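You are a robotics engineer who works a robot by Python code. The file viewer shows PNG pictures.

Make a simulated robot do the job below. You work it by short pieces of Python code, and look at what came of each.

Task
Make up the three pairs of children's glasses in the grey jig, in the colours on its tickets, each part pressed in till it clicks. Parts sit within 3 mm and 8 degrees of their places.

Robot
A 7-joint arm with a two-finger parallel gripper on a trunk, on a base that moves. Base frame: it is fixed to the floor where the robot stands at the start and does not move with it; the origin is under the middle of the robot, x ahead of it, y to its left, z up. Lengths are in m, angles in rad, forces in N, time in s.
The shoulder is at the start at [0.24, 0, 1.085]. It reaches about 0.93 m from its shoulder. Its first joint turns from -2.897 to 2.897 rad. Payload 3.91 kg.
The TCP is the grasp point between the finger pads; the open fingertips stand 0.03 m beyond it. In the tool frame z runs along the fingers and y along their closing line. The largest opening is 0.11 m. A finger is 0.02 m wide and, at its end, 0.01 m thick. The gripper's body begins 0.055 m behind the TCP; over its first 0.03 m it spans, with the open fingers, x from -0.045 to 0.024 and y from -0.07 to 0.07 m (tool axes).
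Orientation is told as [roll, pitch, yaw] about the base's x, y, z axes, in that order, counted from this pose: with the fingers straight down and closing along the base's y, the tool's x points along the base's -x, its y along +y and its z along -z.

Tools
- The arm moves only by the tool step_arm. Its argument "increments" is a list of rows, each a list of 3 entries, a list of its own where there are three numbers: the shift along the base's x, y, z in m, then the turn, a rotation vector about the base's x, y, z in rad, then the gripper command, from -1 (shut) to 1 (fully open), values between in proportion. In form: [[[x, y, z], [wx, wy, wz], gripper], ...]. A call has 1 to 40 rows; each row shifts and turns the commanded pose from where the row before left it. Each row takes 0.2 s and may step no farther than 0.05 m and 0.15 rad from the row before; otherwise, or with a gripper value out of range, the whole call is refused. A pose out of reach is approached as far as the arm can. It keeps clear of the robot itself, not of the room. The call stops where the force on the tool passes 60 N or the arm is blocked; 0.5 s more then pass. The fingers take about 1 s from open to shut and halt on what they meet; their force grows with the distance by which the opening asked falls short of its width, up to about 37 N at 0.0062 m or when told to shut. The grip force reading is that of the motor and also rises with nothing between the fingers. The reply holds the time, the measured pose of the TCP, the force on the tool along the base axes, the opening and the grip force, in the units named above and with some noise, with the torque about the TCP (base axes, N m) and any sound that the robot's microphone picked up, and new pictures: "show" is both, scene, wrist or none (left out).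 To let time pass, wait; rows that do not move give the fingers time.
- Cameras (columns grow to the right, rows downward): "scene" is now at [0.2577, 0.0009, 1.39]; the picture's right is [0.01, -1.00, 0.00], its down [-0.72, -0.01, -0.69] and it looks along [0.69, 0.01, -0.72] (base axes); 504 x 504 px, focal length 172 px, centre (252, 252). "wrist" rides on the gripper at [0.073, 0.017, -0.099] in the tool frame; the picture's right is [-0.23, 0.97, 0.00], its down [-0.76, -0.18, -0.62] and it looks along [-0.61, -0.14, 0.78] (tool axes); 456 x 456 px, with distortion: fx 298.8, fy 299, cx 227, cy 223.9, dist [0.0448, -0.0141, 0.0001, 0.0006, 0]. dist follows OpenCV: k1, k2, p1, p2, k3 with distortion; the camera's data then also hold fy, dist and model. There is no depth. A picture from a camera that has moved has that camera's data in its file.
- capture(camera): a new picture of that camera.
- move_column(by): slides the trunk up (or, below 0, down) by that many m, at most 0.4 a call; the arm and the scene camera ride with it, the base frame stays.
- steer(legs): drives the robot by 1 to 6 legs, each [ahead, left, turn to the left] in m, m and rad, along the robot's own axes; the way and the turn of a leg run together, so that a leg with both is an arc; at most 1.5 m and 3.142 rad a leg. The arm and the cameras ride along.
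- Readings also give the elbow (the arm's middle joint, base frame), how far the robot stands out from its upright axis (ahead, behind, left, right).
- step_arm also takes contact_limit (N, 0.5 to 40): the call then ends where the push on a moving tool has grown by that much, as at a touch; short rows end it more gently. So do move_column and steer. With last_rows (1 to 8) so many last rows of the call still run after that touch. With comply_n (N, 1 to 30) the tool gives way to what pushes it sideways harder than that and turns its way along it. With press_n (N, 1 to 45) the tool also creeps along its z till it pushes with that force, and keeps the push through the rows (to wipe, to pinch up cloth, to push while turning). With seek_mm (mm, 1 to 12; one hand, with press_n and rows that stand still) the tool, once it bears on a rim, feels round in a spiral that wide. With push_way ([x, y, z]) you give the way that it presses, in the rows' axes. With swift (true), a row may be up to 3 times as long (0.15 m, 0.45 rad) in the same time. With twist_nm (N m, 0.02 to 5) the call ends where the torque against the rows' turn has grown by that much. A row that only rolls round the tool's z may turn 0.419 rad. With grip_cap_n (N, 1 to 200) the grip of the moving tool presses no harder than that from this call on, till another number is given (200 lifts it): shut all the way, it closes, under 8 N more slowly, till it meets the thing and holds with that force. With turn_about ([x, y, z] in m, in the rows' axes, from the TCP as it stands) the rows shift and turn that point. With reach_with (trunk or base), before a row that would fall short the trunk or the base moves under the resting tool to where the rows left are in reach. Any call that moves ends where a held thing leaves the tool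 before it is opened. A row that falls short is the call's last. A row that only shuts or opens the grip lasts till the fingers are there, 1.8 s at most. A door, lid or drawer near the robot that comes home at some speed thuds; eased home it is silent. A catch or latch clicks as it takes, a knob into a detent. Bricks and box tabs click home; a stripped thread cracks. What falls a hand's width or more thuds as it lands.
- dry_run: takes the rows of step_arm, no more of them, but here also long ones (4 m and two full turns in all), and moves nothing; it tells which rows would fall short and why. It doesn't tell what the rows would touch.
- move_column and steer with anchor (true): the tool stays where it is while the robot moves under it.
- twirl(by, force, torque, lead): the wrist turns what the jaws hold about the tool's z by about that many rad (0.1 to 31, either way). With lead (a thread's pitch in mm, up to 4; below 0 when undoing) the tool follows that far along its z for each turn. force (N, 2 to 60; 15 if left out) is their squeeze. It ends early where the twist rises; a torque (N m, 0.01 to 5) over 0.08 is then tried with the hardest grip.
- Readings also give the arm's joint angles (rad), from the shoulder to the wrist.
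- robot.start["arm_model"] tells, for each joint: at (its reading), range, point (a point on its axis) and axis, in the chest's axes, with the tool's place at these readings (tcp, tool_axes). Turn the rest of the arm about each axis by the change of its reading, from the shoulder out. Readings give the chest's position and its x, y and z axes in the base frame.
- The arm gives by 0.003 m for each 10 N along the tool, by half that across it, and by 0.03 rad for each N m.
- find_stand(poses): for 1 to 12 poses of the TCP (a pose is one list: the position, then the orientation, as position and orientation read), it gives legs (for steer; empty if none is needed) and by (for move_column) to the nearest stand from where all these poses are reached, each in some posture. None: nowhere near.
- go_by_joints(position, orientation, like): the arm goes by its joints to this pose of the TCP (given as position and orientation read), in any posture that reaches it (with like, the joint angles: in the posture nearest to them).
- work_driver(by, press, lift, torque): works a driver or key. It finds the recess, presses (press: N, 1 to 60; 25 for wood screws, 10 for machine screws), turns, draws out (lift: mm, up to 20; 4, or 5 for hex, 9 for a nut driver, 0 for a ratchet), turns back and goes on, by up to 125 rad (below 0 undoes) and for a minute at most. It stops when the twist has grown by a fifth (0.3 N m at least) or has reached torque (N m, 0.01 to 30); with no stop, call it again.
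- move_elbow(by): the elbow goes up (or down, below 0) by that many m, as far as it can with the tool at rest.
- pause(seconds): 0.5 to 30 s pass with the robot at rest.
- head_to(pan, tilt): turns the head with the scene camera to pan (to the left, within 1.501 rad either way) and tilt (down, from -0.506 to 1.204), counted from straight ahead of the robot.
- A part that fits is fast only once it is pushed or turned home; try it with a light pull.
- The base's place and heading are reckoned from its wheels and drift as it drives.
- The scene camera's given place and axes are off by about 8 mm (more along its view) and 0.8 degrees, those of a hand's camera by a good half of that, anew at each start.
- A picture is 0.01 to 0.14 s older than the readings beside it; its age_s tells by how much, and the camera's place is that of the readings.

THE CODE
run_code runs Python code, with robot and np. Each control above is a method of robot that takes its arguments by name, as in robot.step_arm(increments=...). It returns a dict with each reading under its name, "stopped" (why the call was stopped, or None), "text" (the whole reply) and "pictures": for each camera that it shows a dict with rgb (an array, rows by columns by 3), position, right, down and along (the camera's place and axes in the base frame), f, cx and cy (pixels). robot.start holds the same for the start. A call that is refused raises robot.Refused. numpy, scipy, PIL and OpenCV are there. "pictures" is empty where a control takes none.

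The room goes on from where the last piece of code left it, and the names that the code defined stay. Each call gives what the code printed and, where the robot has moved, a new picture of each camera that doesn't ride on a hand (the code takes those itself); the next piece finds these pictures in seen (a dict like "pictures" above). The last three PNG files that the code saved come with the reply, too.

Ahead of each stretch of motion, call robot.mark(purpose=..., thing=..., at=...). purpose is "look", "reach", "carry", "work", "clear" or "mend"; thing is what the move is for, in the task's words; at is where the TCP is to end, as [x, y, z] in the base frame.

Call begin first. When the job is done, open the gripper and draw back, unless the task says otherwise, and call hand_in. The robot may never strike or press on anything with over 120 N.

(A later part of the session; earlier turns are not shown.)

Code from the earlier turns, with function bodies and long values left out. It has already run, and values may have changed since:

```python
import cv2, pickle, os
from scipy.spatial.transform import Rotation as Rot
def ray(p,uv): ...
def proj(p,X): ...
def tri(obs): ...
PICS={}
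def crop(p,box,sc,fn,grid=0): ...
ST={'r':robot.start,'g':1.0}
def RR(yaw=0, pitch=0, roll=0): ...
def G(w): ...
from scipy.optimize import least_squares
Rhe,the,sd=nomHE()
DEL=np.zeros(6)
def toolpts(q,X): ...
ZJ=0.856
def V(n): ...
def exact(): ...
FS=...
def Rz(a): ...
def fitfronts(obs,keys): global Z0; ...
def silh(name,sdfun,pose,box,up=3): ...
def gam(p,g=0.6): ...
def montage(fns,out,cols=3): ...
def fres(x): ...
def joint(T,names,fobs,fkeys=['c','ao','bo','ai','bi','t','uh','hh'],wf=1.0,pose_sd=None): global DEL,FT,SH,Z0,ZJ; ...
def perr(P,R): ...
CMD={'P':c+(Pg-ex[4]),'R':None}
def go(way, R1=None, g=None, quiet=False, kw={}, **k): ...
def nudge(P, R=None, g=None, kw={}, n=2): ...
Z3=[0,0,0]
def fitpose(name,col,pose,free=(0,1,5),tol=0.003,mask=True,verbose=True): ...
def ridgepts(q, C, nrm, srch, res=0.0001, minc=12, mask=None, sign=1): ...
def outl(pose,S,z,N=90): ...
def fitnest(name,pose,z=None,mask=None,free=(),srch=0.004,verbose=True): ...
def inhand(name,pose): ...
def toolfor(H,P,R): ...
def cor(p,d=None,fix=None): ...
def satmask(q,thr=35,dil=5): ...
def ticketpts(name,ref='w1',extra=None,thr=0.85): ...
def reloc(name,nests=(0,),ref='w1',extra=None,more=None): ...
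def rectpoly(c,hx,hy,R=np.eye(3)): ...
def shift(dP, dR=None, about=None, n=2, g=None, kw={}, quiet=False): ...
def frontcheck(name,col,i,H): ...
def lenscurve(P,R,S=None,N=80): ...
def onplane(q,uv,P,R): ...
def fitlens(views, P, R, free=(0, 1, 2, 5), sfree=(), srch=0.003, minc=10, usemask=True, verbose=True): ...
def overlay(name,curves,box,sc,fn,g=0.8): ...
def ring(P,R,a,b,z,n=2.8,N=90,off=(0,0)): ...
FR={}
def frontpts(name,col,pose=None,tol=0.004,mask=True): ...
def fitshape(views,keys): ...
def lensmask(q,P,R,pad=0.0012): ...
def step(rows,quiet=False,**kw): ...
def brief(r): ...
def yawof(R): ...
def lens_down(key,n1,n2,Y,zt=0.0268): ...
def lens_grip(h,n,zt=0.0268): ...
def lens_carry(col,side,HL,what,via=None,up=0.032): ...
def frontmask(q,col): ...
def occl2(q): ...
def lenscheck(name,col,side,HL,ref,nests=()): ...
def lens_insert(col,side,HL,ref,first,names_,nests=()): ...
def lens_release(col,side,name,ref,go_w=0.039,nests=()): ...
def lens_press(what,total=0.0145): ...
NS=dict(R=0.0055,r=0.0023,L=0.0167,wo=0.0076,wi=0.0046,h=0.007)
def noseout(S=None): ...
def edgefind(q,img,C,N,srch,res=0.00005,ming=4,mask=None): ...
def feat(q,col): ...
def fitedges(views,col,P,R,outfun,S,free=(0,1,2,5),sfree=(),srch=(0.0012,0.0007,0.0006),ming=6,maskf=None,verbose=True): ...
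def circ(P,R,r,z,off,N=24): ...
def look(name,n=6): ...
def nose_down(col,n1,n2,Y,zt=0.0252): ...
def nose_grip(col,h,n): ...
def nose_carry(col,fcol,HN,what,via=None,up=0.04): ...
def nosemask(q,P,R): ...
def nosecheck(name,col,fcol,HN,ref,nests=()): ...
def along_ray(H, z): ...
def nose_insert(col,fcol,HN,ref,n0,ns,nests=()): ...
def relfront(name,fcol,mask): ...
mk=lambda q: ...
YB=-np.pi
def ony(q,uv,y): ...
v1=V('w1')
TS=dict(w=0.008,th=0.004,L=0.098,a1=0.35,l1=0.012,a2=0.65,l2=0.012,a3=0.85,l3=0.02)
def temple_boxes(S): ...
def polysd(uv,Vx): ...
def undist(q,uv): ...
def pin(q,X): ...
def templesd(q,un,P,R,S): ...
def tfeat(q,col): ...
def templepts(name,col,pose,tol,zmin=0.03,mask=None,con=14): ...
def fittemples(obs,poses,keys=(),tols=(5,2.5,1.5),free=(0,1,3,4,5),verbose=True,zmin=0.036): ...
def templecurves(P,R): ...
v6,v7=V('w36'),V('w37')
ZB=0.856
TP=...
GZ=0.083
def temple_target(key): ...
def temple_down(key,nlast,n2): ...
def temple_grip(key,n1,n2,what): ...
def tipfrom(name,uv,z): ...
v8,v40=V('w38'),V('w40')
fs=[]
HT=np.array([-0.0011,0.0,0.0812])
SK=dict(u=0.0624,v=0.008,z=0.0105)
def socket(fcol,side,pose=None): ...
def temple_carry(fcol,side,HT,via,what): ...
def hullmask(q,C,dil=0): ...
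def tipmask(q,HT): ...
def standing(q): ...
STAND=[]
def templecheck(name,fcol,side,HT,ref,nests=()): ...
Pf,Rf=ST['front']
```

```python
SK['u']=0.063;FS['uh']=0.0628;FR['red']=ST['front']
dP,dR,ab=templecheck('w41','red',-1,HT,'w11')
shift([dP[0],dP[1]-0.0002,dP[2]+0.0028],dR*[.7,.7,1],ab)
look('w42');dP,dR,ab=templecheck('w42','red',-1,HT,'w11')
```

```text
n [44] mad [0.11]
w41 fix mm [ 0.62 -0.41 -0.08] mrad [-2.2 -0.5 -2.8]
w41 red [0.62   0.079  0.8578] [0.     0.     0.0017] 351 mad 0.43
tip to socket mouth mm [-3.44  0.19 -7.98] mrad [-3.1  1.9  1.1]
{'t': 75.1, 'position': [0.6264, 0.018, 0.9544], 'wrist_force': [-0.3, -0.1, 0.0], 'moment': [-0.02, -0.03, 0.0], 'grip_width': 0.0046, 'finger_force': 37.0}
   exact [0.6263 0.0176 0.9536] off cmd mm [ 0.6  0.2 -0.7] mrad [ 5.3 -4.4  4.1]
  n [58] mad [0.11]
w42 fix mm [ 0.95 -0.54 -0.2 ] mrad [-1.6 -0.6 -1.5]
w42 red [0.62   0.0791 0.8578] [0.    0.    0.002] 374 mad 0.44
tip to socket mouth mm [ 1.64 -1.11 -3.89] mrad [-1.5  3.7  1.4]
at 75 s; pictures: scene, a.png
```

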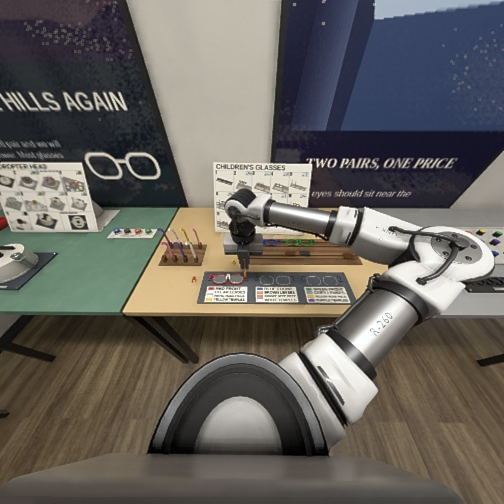

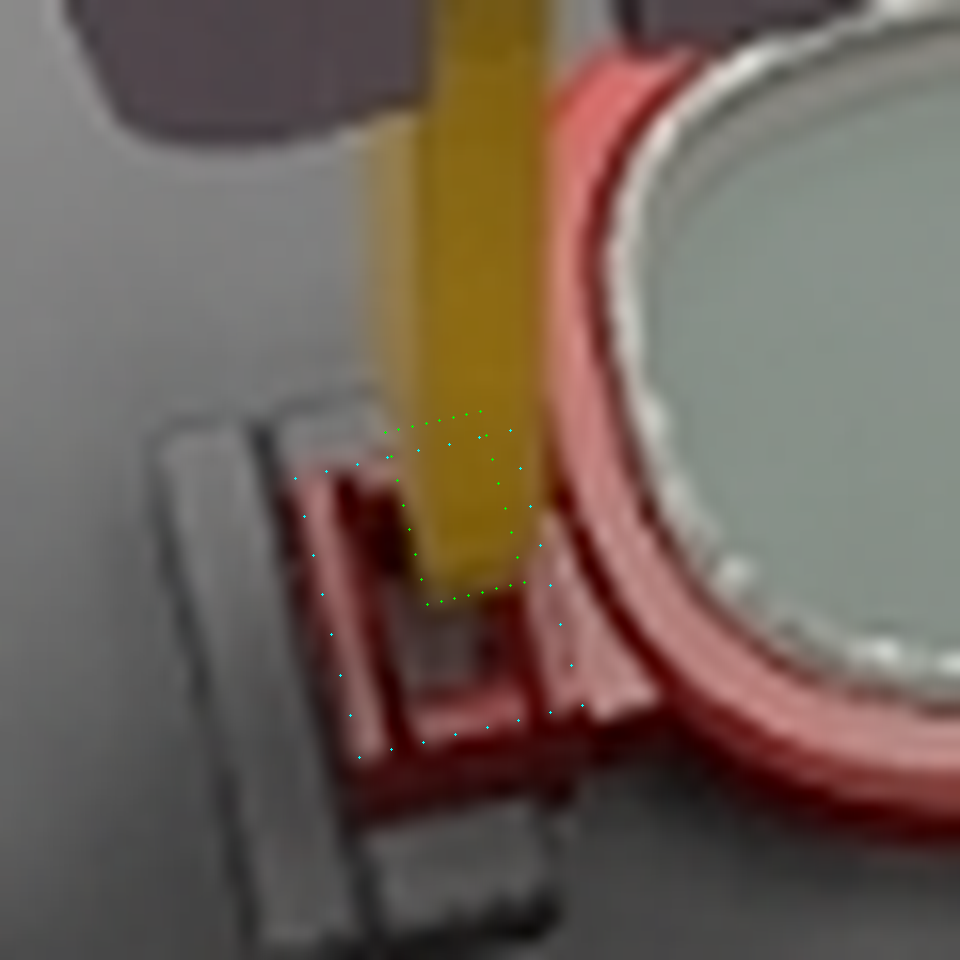

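```python
shift([dP[0]*.8,dP[1]*.8,-0.0022],n=1)
look('w43');dP,dR,ab=templecheck('w43','red',-1,HT,'w11')
```

```text
{'t': 75.7, 'position': [0.6264, 0.0178, 0.9522], 'wrist_force': [0.7, -0.2, 0.9], 'moment': [-0.01, -0.06, 0.03], 'grip_width': 0.0046, 'finger_force': 37.1}
   exact [0.6259 0.0173 0.9508] off cmd mm [-1.2  0.7 -1.3] mrad [ 5.4 -4.   3.9]
  n [54] mad [0.11]
w43 fix mm [ 2.4  -1.14  0.87] mrad [-1.7 -0.2 -1.8]
w43 red [0.62   0.079  0.8578] [0.     0.     0.0031] 344 mad 0.46
tip to socket mouth mm [ 0.75 -0.26 -2.2 ] mrad [-1.5  2.9  3. ]
at 76 s; pictures: scene, a.png
```

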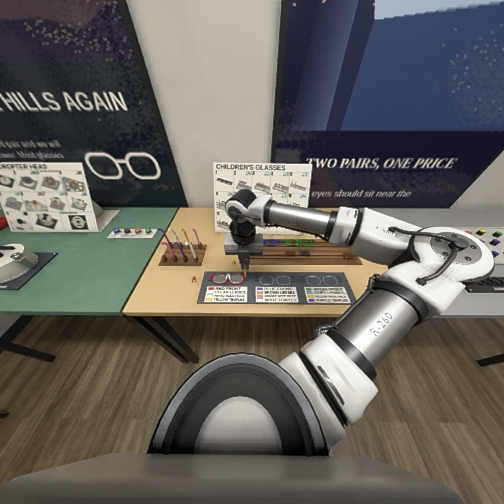

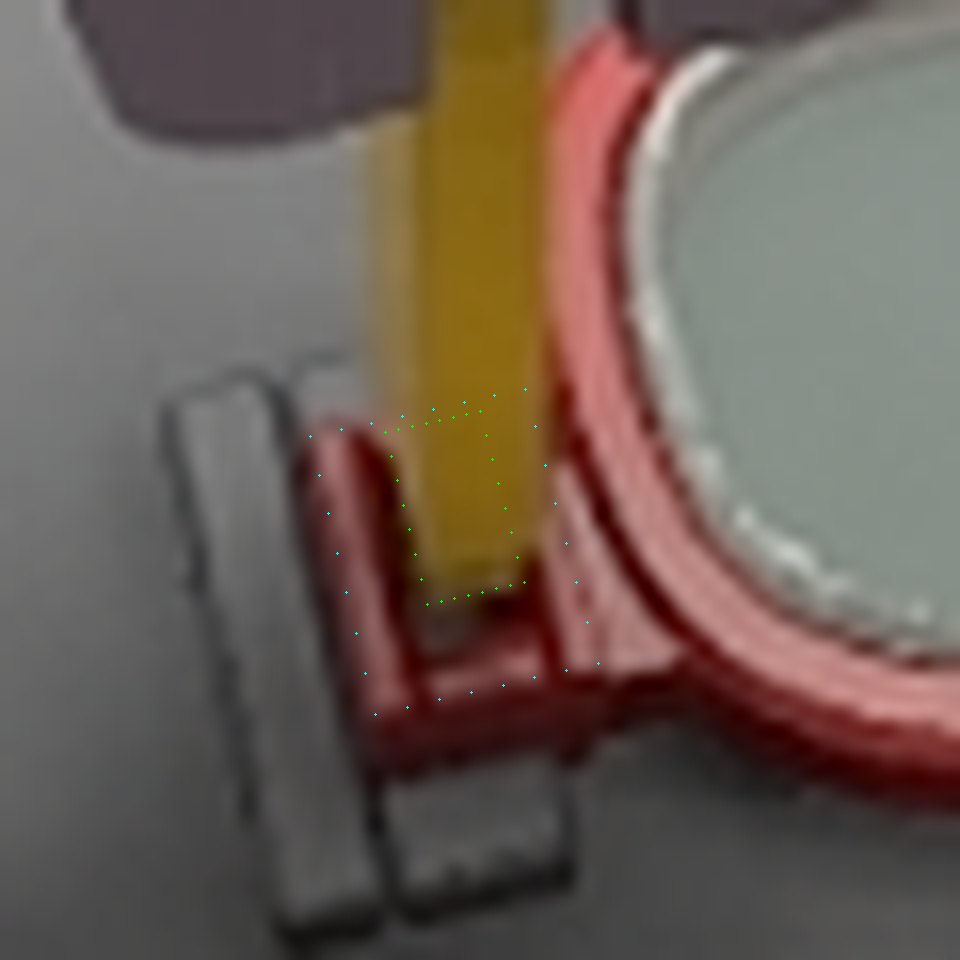

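```python
robot.mark(purpose='work',thing='yellow temple',at=[0.629,0.016,0.941])
r=step([[[0.0006,-0.0002,-0.0008],Z3,-1]]+[[[0,0,-0.0015],Z3,-1]]*8,contact_limit=4)
look('w44');dP,dR,ab=templecheck('w44','red',-1,HT,'w11')
```

```text
{'t': 77.6, 'position': [0.628, 0.0173, 0.9465], 'wrist_force': [-0.5, 0.4, -0.6], 'moment': [-0.03, -0.03, 0.02], 'grip_width': 0.0046, 'finger_force': 37.2}
   >> heard: snap
   >> stopped in row 7: the force on the tool changed by as much as was asked; the commanded pose now lies on the row's line, as far along as the tool got
   exact [0.6271 0.0159 0.9458] off cmd mm [-0.6 -0.4  0. ] mrad [ 3.3 -3.3  5.7]
  n [52] mad [0.09]
w44 fix mm [ 1.83  0.02 -0.03] mrad [-0.9 -0.6 -2.9]
w44 red [0.6193 0.0792 0.8578] [ 0.      0.     -0.0022] 363 mad 0.36
tip to socket mouth mm [-0.85  0.23  3.69] mrad [-0.1  2.6 -3.1]
at 78 s; pictures: scene, a.png
```

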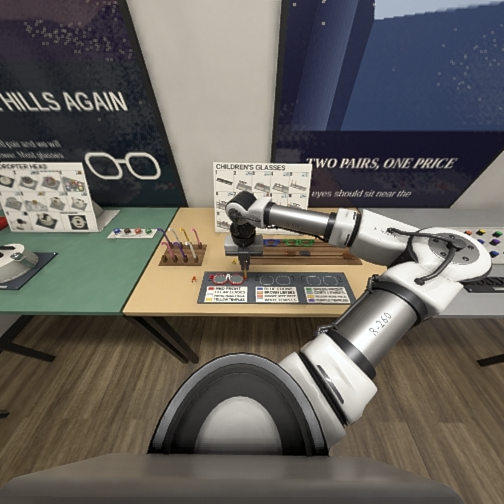

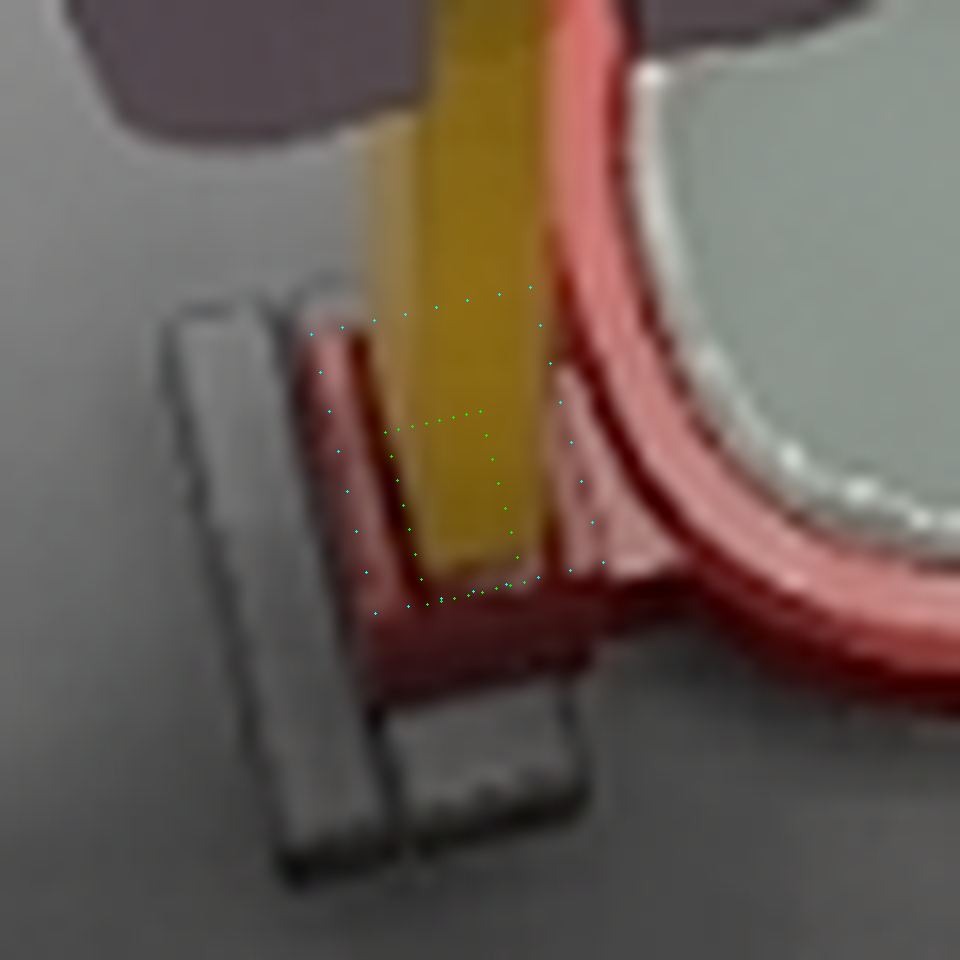

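```python
r=step([[[0,0,-0.0023],Z3,-1]]*2)
look('w45');dP,dR,ab=templecheck('w45','red',-1,HT,'w11')
```

```text
{'t': 78.2, 'position': [0.6279, 0.0172, 0.9464], 'wrist_force': [-0.6, 0.2, 10.6], 'moment': [-0.02, 0.02, 0.0], 'grip_width': 0.0046, 'finger_force': 37.1}
   exact [0.627  0.0158 0.9457] off cmd mm [-0.7 -0.5  4.5] mrad [ 4.  -4.9  5.7]
  n [48] mad [0.1]
w45 fix mm [ 1.84  0.07 -0.05] mrad [-0.9 -0.6 -2.9]
w45 red [0.6193 0.0793 0.8578] [0.     0.     0.0004] 380 mad 0.4
tip to socket mouth mm [-0.76  0.35  3.81] mrad [-0.9  4.2 -0.5]
at 78 s; pictures: scene, a.png
```

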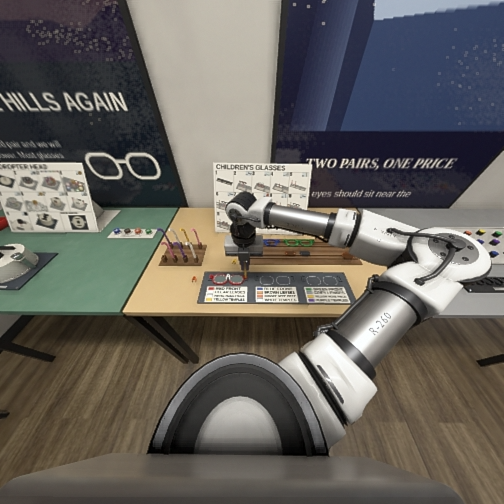

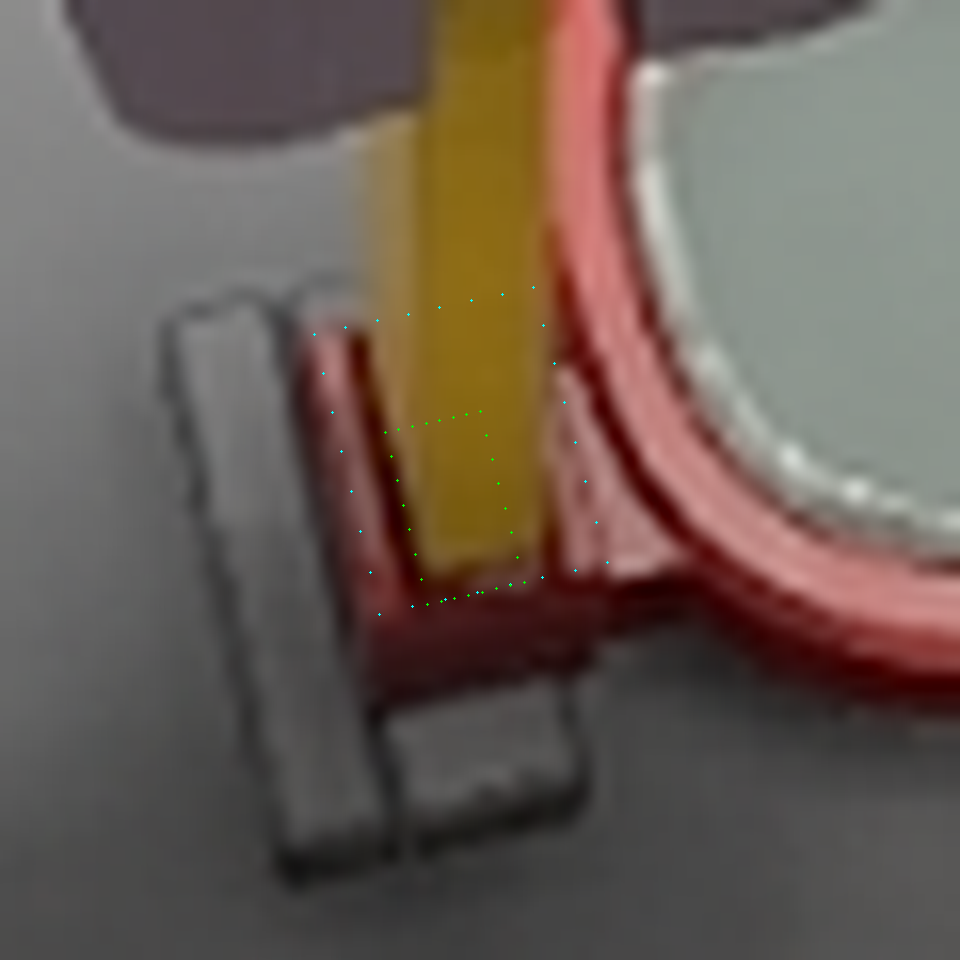

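```python
FR['red']=ST['front'];STAND.append(('red',-1))
def temple_release(what):
    robot.mark(purpose='clear',thing=what,at=(CMD['P']+[0.03,0,0.06]).round(4).tolist())
    d=exact()[0][2]-CMD['P'][2]
    step([[[0,0,float(np.clip(d,0,0.008))],Z3,-1],[Z3,Z3,G(0.02)]],quiet=True)
temple_release('yellow temple')
robot.mark(purpose='reach',thing='second yellow temple',at=[0.778,0.259,0.939])
p0=CMD['P']
go([p0+[0.012,0,0.035],p0+[0.045,0.01,0.09],[0.745,0.19,1.04]],RR(YB));look('w46')
go([0.778,0.259,1.035],v=0.03);look('w47')
fs=[]
for k,n in enumerate(('w46','w47')): crop(gam(V(n),.9),(100,200,456,456),2.5,'/tmp/t/%d.bmp'%k,20);fs.append('/tmp/t/%d.bmp'%k)
montage(fs,'a.png')
for n,y in(('pink2',0.218),('yellow2',0.260),('white2',0.301),('purple2',0.343)): TP[n]=(np.array([0.7825,y,ZB]),Rot.from_rotvec([0,-0.06,0]).as_matrix())
TP.update(fittemples([(n,i) for n in('w46','w47') for i in('yellow2','pink2')],TP,tols=(6,3,1.5)))
```

```text
{'t': 81.1, 'position': [0.746, 0.1917, 1.0397], 'wrist_force': [0.1, -0.6, 0.7], 'moment': [0.0, -0.02, 0.0], 'grip_width': 0.0197, 'finger_force': 0.0}
   exact [0.7467 0.1916 1.039 ] off cmd mm [ 1.7  1.6 -1. ] mrad [-2.7  5.4  2.2]
{'t': 82.3, 'position': [0.7775, 0.2607, 1.034], 'wrist_force': [-0.1, 0.0, -0.4], 'moment': [-0.01, 0.0, -0.06], 'grip_width': 0.0197, 'finger_force': 0.0}
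   exact [0.7765 0.2588 1.0339] off cmd mm [-1.5 -0.2 -1.1] mrad [-2.4  3.8  1. ]
[('w46', 'yellow2', 166, 0.65), ('w46', 'pink2', 170, 0.35), ('w47', 'yellow2', 183, 0.15), ('w47', 'pink2', 182, 0.23)]
pink2 [0.7884 0.2175 0.856 ] [ 0.005 -0.084 -0.003]
yellow2 [0.7907 0.259  0.856 ] [-0.015 -0.117  0.039]
at 82 s; pictures: scene, a.png
```

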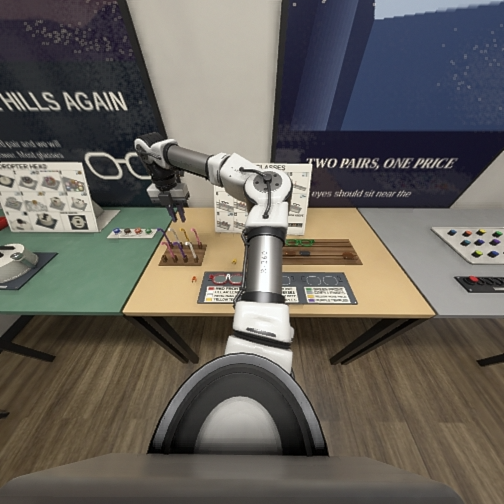

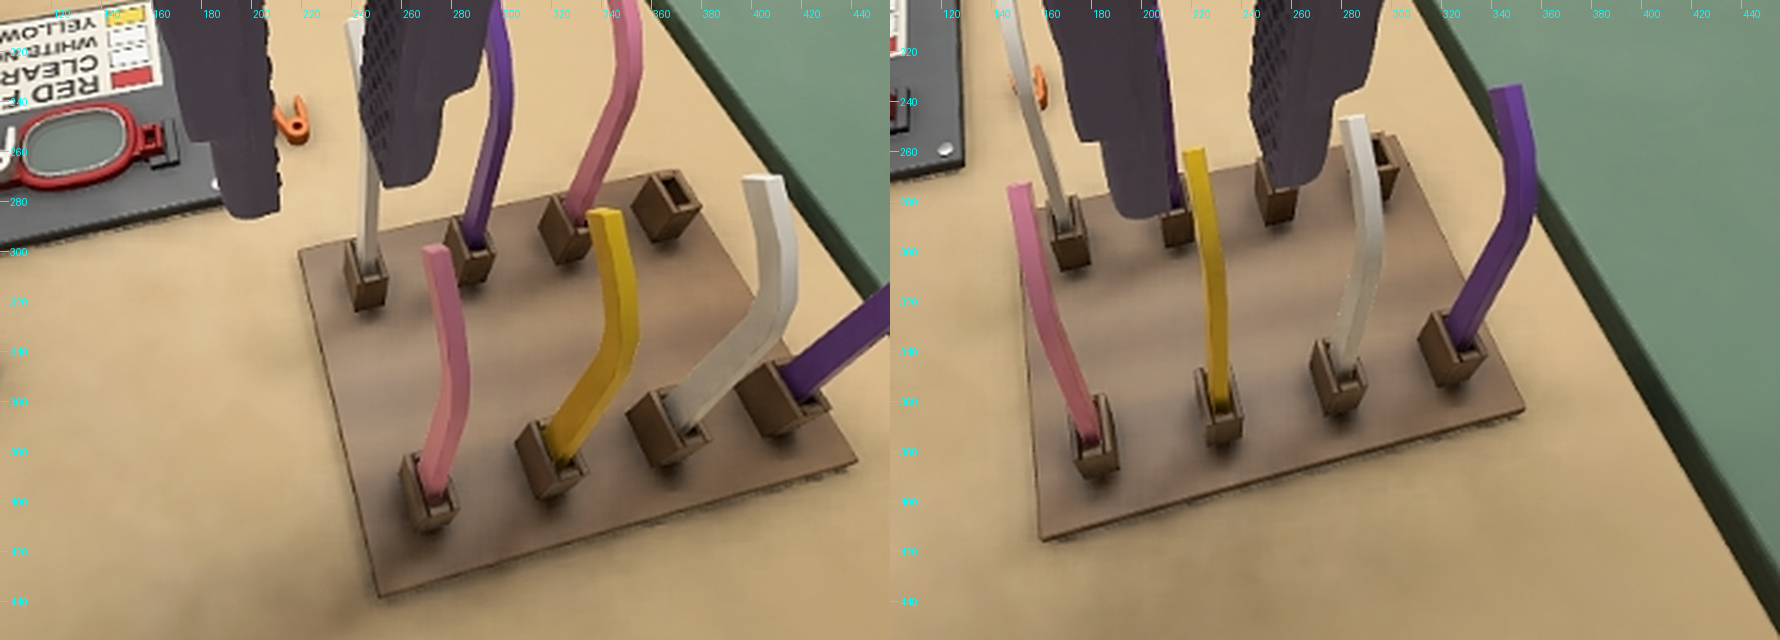

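```python
def jointtemples(obs,keys=(),tols=(3,1.6),zmin=0.036,prior=0.02):
    ids=sorted({i for n,i in obs});vs=sorted({n for n,i in obs});k=len(keys);free=[0,1,3,4,5]
    for tol in tols:
        D=[]
        for n,i in obs:
            uv=templepts(n,i.rstrip('12'),TP[i],tol,zmin)
            if len(uv)>8: D.append((n,i,undist(cor(PICS[n]),uv[::2])))
        def un(x):
            S2=dict(TS);S2.update(zip(keys,x));ps={}
            for j,i in enumerate(ids):
                v=np.zeros(6);v[free]=x[k+5*j:k+5*j+5];ps[i]=(TP[i][0]+v[:3],Rot.from_rotvec(v[3:]).as_matrix()@TP[i][1])
            return S2,ps,dict(zip(vs,x[k+5*len(ids):].reshape(-1,6)))
        def res(x,det=False):
            S2,ps,fx=un(x);qs={n:cor(PICS[n],fix=fx[n]) for n in vs}
            out=[templesd(qs[n],u,*ps[i],S2) for n,i,u in D]
            if det: print([(d[0],d[1],len(o),round(float(1.48*np.median(abs(o))),2)) for d,o in zip(D,out)])
            pr=[(Rot.from_matrix(ps[i][1]).as_rotvec()-[0,-0.06,0])/[0.03,prior,0.04]*0.5 for i in ids]+[(fx[n]-PICS[n].get('fix0',np.zeros(6)))/([0.0006]*3+[0.002]*3)*0.5 for n in vs]
            return np.concatenate([0.5*np.arcsinh(o/0.5)*0.6 for o in out]+pr)
        s=least_squares(res,np.r_[[TS[a] for a in keys],np.zeros(5*len(ids)),np.ravel([PICS[n].get('fix',np.zeros(6)) for n in vs])],x_scale=[.05 if a[0]=='a' else .001 for a in keys]+[.001,.001,.01,.01,.01]*len(ids)+([.001]*3+[.003]*3)*len(vs),max_nfev=12)
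        if tol==tols[-1]: res(s.x,True)
        S,ps,fx=un(s.x);TP.update(ps);TS.update(S)
        for n in vs: PICS[n]['fix']=fx[n]
    for i in ids: print(i,TP[i][0].round(4),Rot.from_matrix(TP[i][1]).as_rotvec().round(3))
    for n in vs: print(n,((PICS[n]['fix']-PICS[n].get('fix0',0))*1000).round(1))
    if keys: print({a:round(float(v),4) for a,v in TS.items()})
TP['yellow1']=(np.array([0.7124,0.3429,ZB]),TP['yellow1'][1])
for n,y in(('pink2',0.218),('yellow2',0.260),('white2',0.301),('purple2',0.343)): TP[n]=(np.array([0.785,y,ZB]),Rot.from_rotvec([0,-0.06,0]).as_matrix())
ob=[(n,i) for n in('w36','w37') for i in('purple1','pink1','yellow1')]+[('w46','pink1'),('w46','purple1'),('w47','purple2')]+[(n,i) for n in('w46','w47') for i in('yellow2','pink2')]
import time;t0=time.time()
jointtemples(ob,keys=('L','a3','l3','a2'),tols=(5,2.5,1.5));print(time.time()-t0)
overlay('w46',[(templecurves(*TP[i]),(0,255,255)) for i in('pink2','yellow2','white2','pink1','purple1','white1')],(230,190,456,420),6,'a.png',0.9)
```

```text
[('w36', 'purple1', 98, 0.25), ('w36', 'pink1', 103, 0.27), ('w36', 'yellow1', 104, 0.36), ('w37', 'purple1', 112, 0.4), ('w37', 'pink1', 99, 0.37), ('w37', 'yellow1', 94, 0.17), ('w46', 'pink1', 93, 0.27), ('w46', 'purple1', 41, 0.19), ('w47', 'purple2', 98, 0.33), ('w46', 'yellow2', 94, 0.35), ('w46', 'pink2', 92, 0.29), ('w47', 'yellow2', 96, 0.16), ('w47', 'pink2', 94, 0.24)]
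pink1 [0.7124 0.3005 0.856 ] [-0.005 -0.057  0.018]
pink2 [0.7866 0.2173 0.856 ] [ 0.002 -0.046  0.003]
purple1 [0.7118 0.2595 0.856 ] [ 0.005 -0.053  0.005]
purple2 [0.7874 0.3419 0.856 ] [-0.013 -0.059  0.026]
yellow1 [0.7121 0.3431 0.856 ] [-0.003 -0.058  0.015]
yellow2 [0.788  0.2586 0.856 ] [-0.01  -0.063  0.019]
w36 [ 0.  -0.3  0.1  0.3 -0.4 -1.1]
w37 [-0.   0.3  0.1 -0.4  0.   0.4]
w46 [ 0.4  0.4  0.3  0.8 -0.8  0.1]
w47 [-0.4 -0.3 -0.5 -0.2  0.3 -0. ]
{'w': 0.0079, 'th': 0.0041, 'L': 0.0906, 'a1': 0.2419, 'l1': 0.0144, 'a2': 0.6178, 'l2': 0.0136, 'a3': 0.9051, 'l3': 0.0156}
72.74271392822266
at 82 s; pictures: a.png
```

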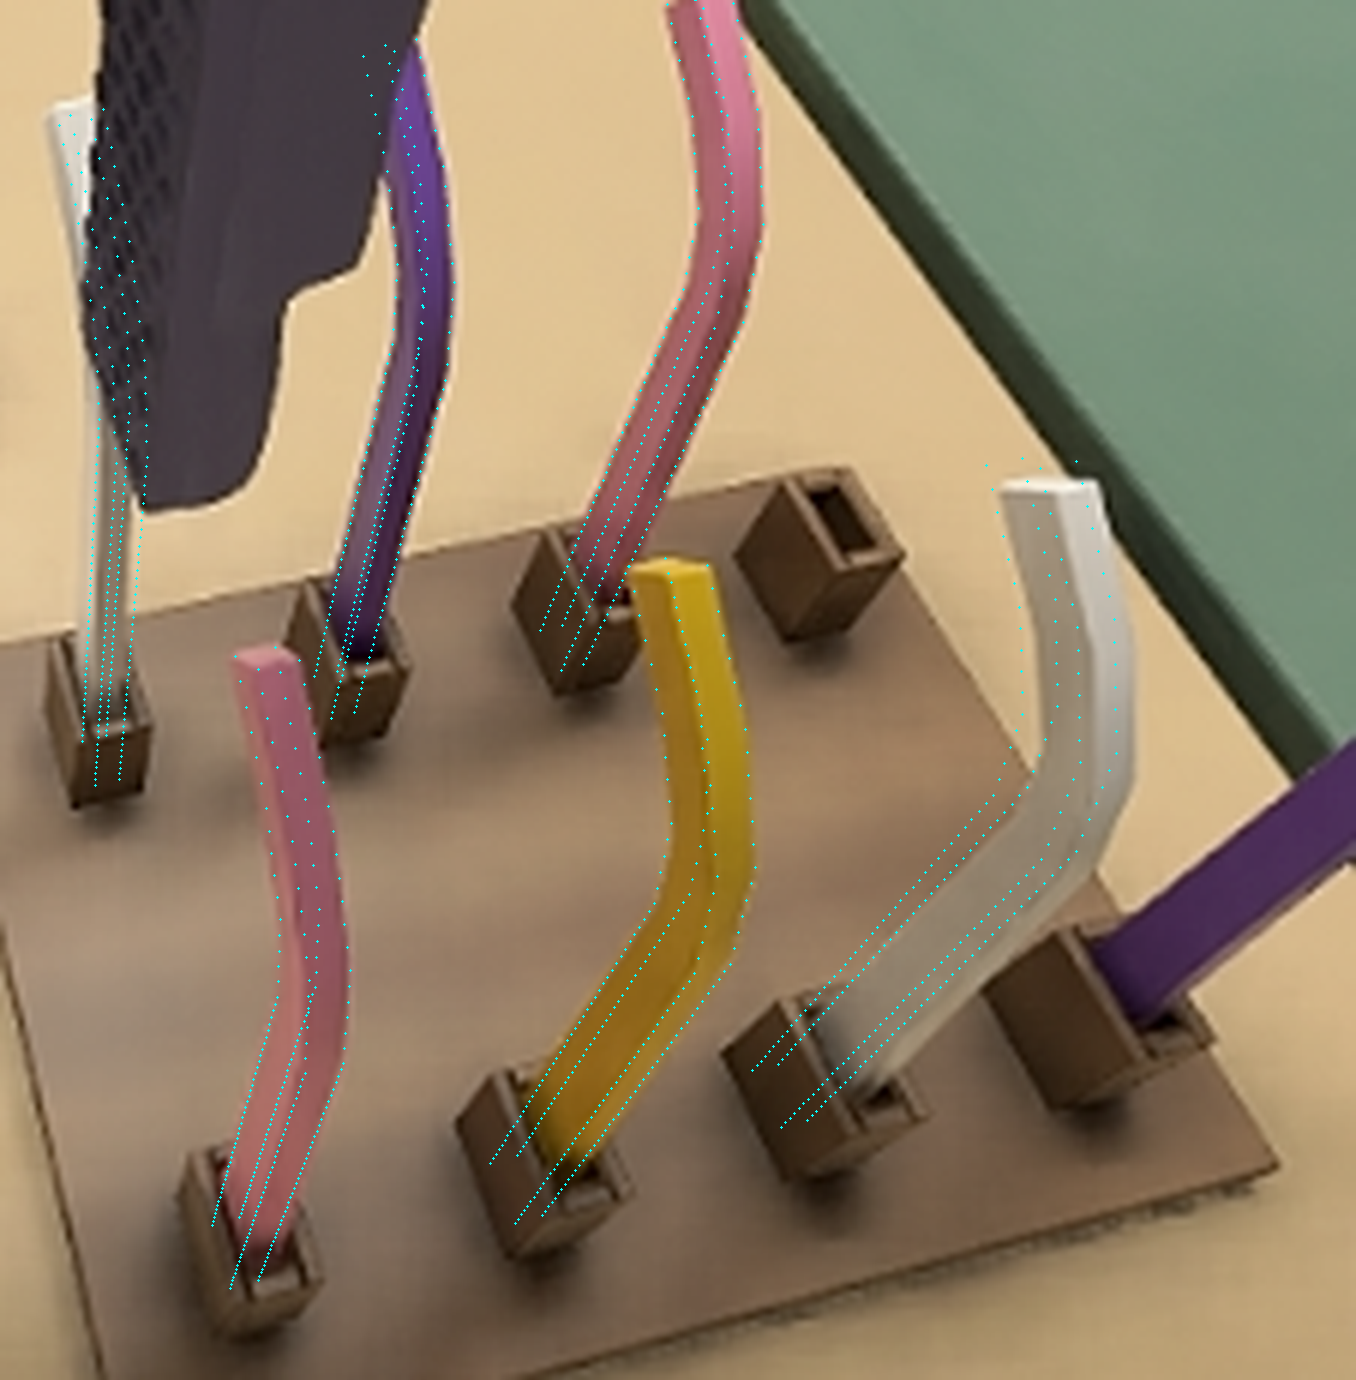

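```python
Rl=Rot.from_rotvec([0,-0.058,0]).as_matrix()
TP['yellow2']=(np.array([0.7877,0.2587,ZB]),Rot.from_rotvec([-0.009,-0.06,0.012]).as_matrix())
TP['white1']=(np.array([0.7120,0.2172,ZB]),Rl);TP['white2']=(np.array([0.7874,0.3005,ZB]),Rl)
def temple_down(key,nlast,n2):
    Pg,Rg=temple_target(key);q=cor(PICS[nlast]);dP=Pg-q['P'];print('to go',(dP*1000).round(1),Pg.round(4))
    end=CMD['P']+dP;ax=TP[key][1][:,2]
    go([end+ax*0.055,end],Rg,v=0.025,rf=(0,0.6))
    look(n2);ps=fittemples([(n2,key)],TP,tols=(4,2),free=(1,),zmin=0.034)[key]
    h=inhand(n2,ps);gp=h[0]+h[1]@[0,0,GZ];print('in hand: tip',h[0].round(4),'grip point',gp.round(4))
    overlay(n2,[(templecurves(*ps),(0,255,255))],(170,130,300,360),4,'b.png',0.8);return gp
def temple_grip(key,gp,n1,n2,what):
    d=CMD['R']@[0,gp[1],0] if abs(gp[1])>0.0008 else np.zeros(3)
    step([[d.tolist(),Z3,-1]]+([[Z3,Z3,-1]] if d.any() else []),grip_cap_n=30);look(n1)
    assert 0.002<ST['r']['grip_width']<0.0065
    robot.mark(purpose='carry',thing=what,at=ST['dest'])
    ax=TP[key][1][:,2];go(CMD['P']+ax*ST.get('lift',0.042),v=0.018);look(n2)
    h=inhand(n1,(TP[key][0]+[0,0,0.0013],TP[key][1]))[0];print('tip from rack pose',h.round(4))
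    crop(gam(V(n2),.8),(205,270,255,330),14,'a.png',5);return h
gp=temple_down('yellow2','w47','w48')
assert abs(gp[1])<0.003
ST['dest']=[0.629,0.142,0.9456]
h=temple_grip('yellow2',gp,'w49','w50','second yellow temple')
```

```text
to go [  5.9  -0.3 -94.3] [0.7827 0.2594 0.9388]
{'t': 83.7, 'position': [0.7852, 0.2605, 0.9405], 'wrist_force': [0.4, -0.6, -0.1], 'moment': [0.01, -0.01, 0.0], 'grip_width': 0.0197, 'finger_force': 0.2}
   exact [0.7839 0.2588 0.9392] off cmd mm [ 0.   0.2 -1.5] mrad [-0.4  3.   5.2]
[('w48', 'yellow2', 200, 0.57)]
yellow2 [0.7877 0.2594 0.856 ] [-0.009 -0.06   0.012]
in hand: tip [-0.0019  0.0006  0.0836] grip point [-0.0021 -0.0001  0.0006]
{'t': 84.9, 'position': [0.7852, 0.2604, 0.9404], 'wrist_force': [0.2, 0.0, -0.1], 'moment': [-0.01, 0.01, 0.0], 'grip_width': 0.0047, 'finger_force': 37.1}
   >> mean force: [0.29, 0.02, -0.12]
   exact [0.784  0.2588 0.9391] off cmd mm [ 0.1  0.1 -1.6] mrad [-0.2  2.9  5. ]
{'t': 86.1, 'position': [0.7819, 0.2596, 0.9833], 'wrist_force': [-1.0, -0.3, 0.2], 'moment': [-0.01, 0.06, -0.01], 'grip_width': 0.0047, 'finger_force': 36.9}
   exact [0.7816 0.2588 0.9818] off cmd mm [ 0.3 -0.2 -0.9] mrad [-1.1  2.7  5.2]
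tip from rack pose [-0.0019  0.0012  0.0822]
at 86 s; pictures: scene, b.png, a.png
```

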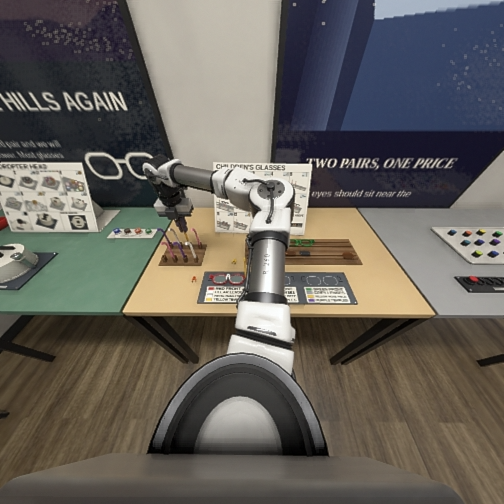

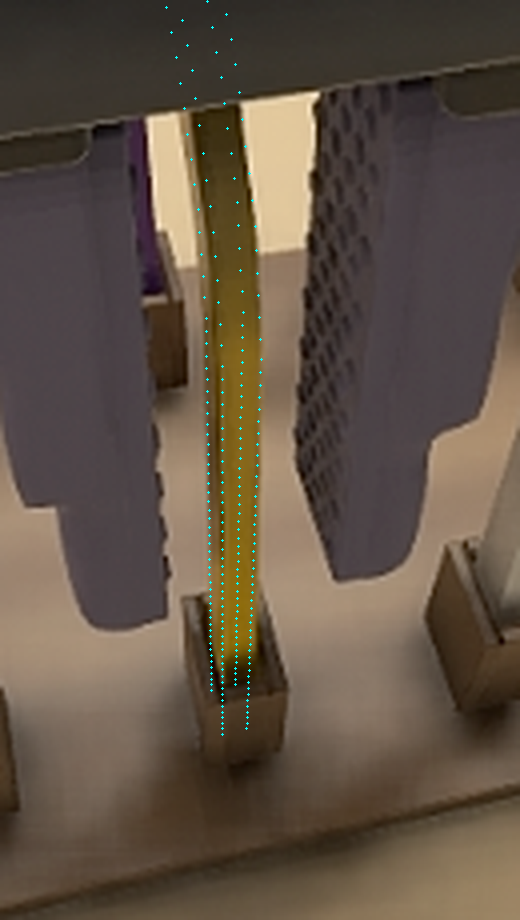

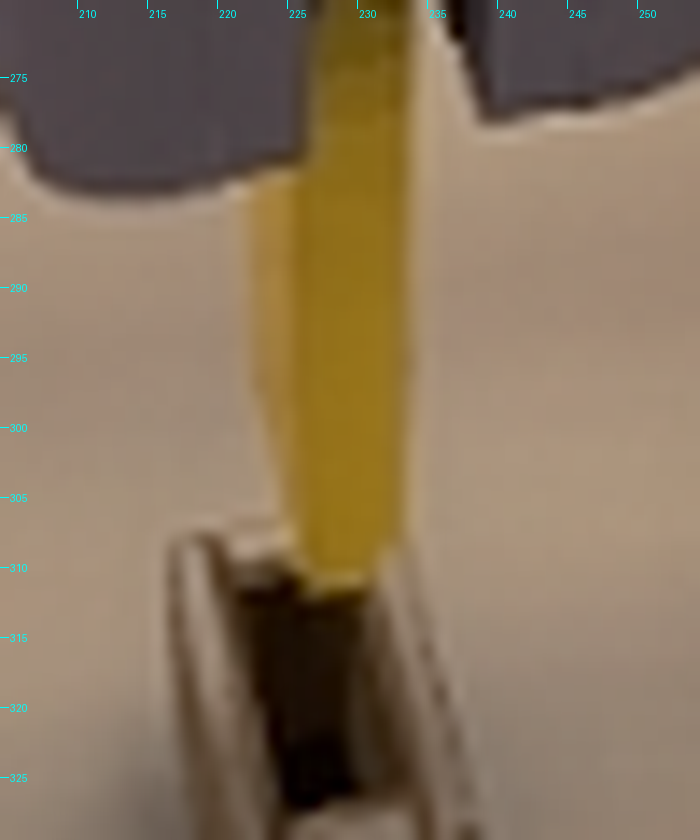

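```python
def tipest(name,uv,z):
    X=tipfrom(name,uv,z)-[0.004,0,0];return X
HT=tipest('w50',(228.8,311.6),0.082);HT[0]+=0.0002;print(HT)
temple_carry('red',1,HT,[[0.822,0.259,0.985],[0.815,0.165,0.985],[0.645,0.145,0.982]],'second yellow temple')
look('w51');dP,dR,ab=templecheck('w51','red',1,HT,'w11')
crop(gam(V('w51'),.85),(20,200,290,400),5,'b.png',10)
```

```text
[-0.00150466  0.00018925  0.082     ]
{'t': 88.4, 'position': [0.6299, 0.1434, 0.9625], 'wrist_force': [0.5, -0.7, -0.1], 'moment': [0.03, 0.01, 0.0], 'grip_width': 0.0047, 'finger_force': 37.4}
   exact [0.6294 0.142  0.9609] off cmd mm [ 0.7 -0.5  0.6] mrad [ 2.1  0.6 10.4]
  n [24] mad [0.15]
w51 fix mm [ 0.71  0.85 -0.16] mrad [ 0.5 -0.2 -0.5]
w51 red [0.6197 0.0789 0.8578] [0.     0.     0.0009] 409 mad 0.33
tip to socket mouth mm [ -0.99  -1.02 -10.39] mrad [-2.6 -0.4 -9.4]
at 88 s; pictures: scene, a.png, b.png
```

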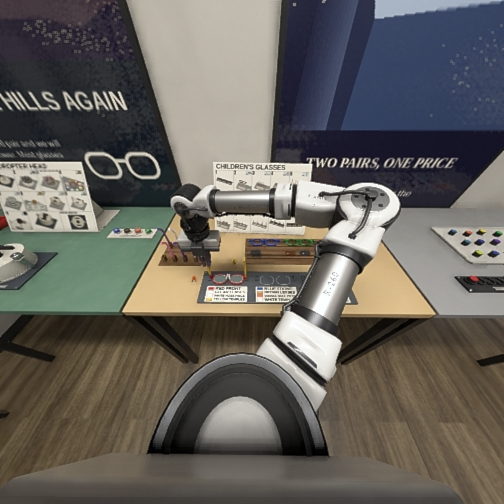

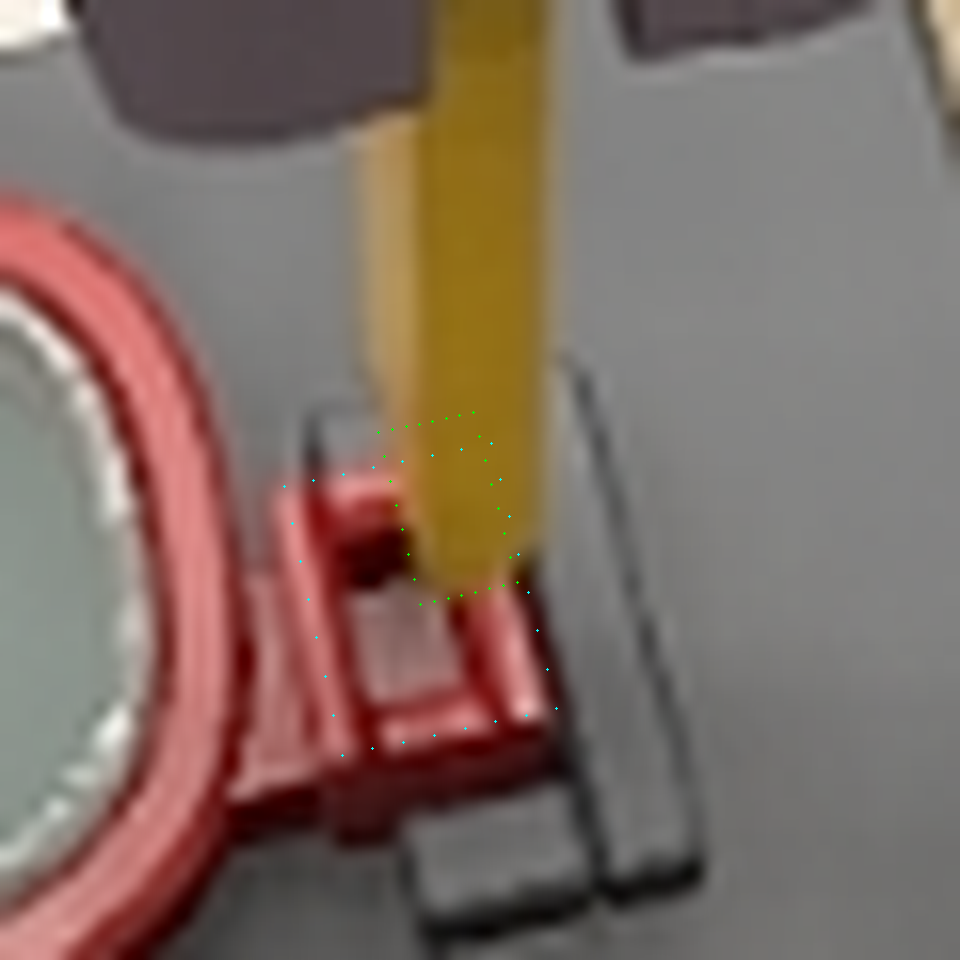

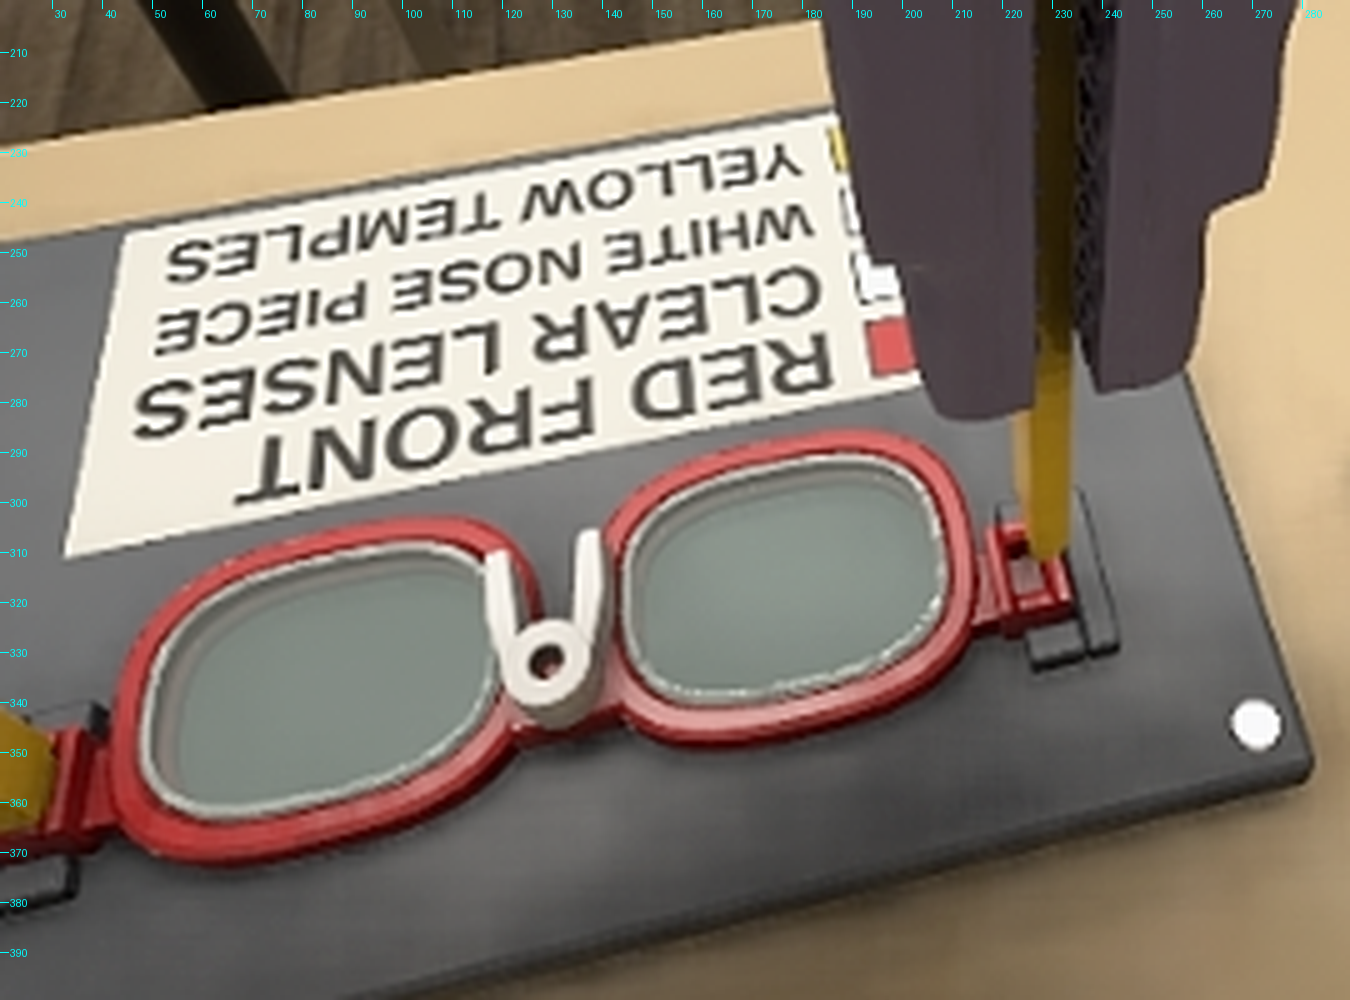

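```python
SK['u']=0.0628;AIM=np.array([-0.0004,0.0004,0])
def temple_insert(fcol,side,HT,ref,n0,pre,what,nests=()):
    dP,dR,ab=templecheck(n0,fcol,side,HT,ref,nests);FR[fcol]=ST['front'];dP=dP-AIM
    shift([dP[0]*.8,dP[1]*.8,dP[2]+0.004],dR*[.6,.6,1],ab,quiet=True)
    look(pre+'a');dP,dR,ab=templecheck(pre+'a',fcol,side,HT,ref,nests);dP=dP-AIM
    if np.hypot(*dP[:2])>0.0007:
        shift([dP[0]*.85,dP[1]*.85,min(-0.0005,dP[2]+0.002)],n=1,quiet=True)
        look(pre+'b');dP,dR,ab=templecheck(pre+'b',fcol,side,HT,ref,nests);dP=dP-AIM
    if np.hypot(*dP[:2])>0.0011: print('NOT ALIGNED');return False
    robot.mark(purpose='work',thing=what,at=[round(CMD['P'][0],4),round(CMD['P'][1],4),0.946])
    r=step([[[dP[0]*.8,dP[1]*.8,-0.001],Z3,-1]]+[[[0,0,-0.0015],Z3,-1]]*9,contact_limit=6)
    look(pre+'c');dP,dR,ab=templecheck(pre+'c',fcol,side,HT,ref,nests);FR[fcol]=ST['front']
    return 'snap' in r['text'],dP
print(temple_insert('red',1,HT,'w11','w51','w52','second yellow temple'))
```

```text
n [24] mad [0.15]
w51 fix mm [ 0.71  0.85 -0.16] mrad [ 0.5 -0.2 -0.5]
w51 red [0.6197 0.0789 0.8578] [0.     0.     0.0008] 412 mad 0.33
tip to socket mouth mm [ -0.99  -1.22 -10.39] mrad [-2.6 -0.4 -9.5]
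  n [24] mad [0.07]
w52a fix mm [ 0.36 -0.65  0.05] mrad [-0.6 -0.   0.4]
w52a red [0.6198 0.0786 0.8578] [0.     0.     0.0012] 443 mad 0.4
tip to socket mouth mm [-0.87 -0.05 -4.46] mrad [-2.  -1.2  1.7]
{'t': 91.3, 'position': [0.6288, 0.143, 0.9466], 'wrist_force': [0.2, -0.7, 0.1], 'moment': [-0.02, 0.0, -0.01], 'grip_width': 0.0047, 'finger_force': 36.8}
   >> heard: snap
   >> stopped in row 8: the force on the tool changed by as much as was asked; the commanded pose now lies on the row's line, as far along as the tool got
   exact [0.6293 0.1422 0.9453] off cmd mm [1.4 1.2 0. ] mrad [ 2.1 -0.2  8.6]
  n [24] mad [0.06]
w52c fix mm [-0.37 -0.29  0.37] mrad [-0.4  0.5 -0.1]
w52c red [0.6195 0.0791 0.8578] [0.     0.     0.0097] 452 mad 0.36
tip to socket mouth mm [-0.6   0.27  4.68] mrad [-0.1 -0.1 10.3]
(True, array([-0.00059598,  0.00027371,  0.00467698]))
at 91 s; pictures: scene, a.png
```

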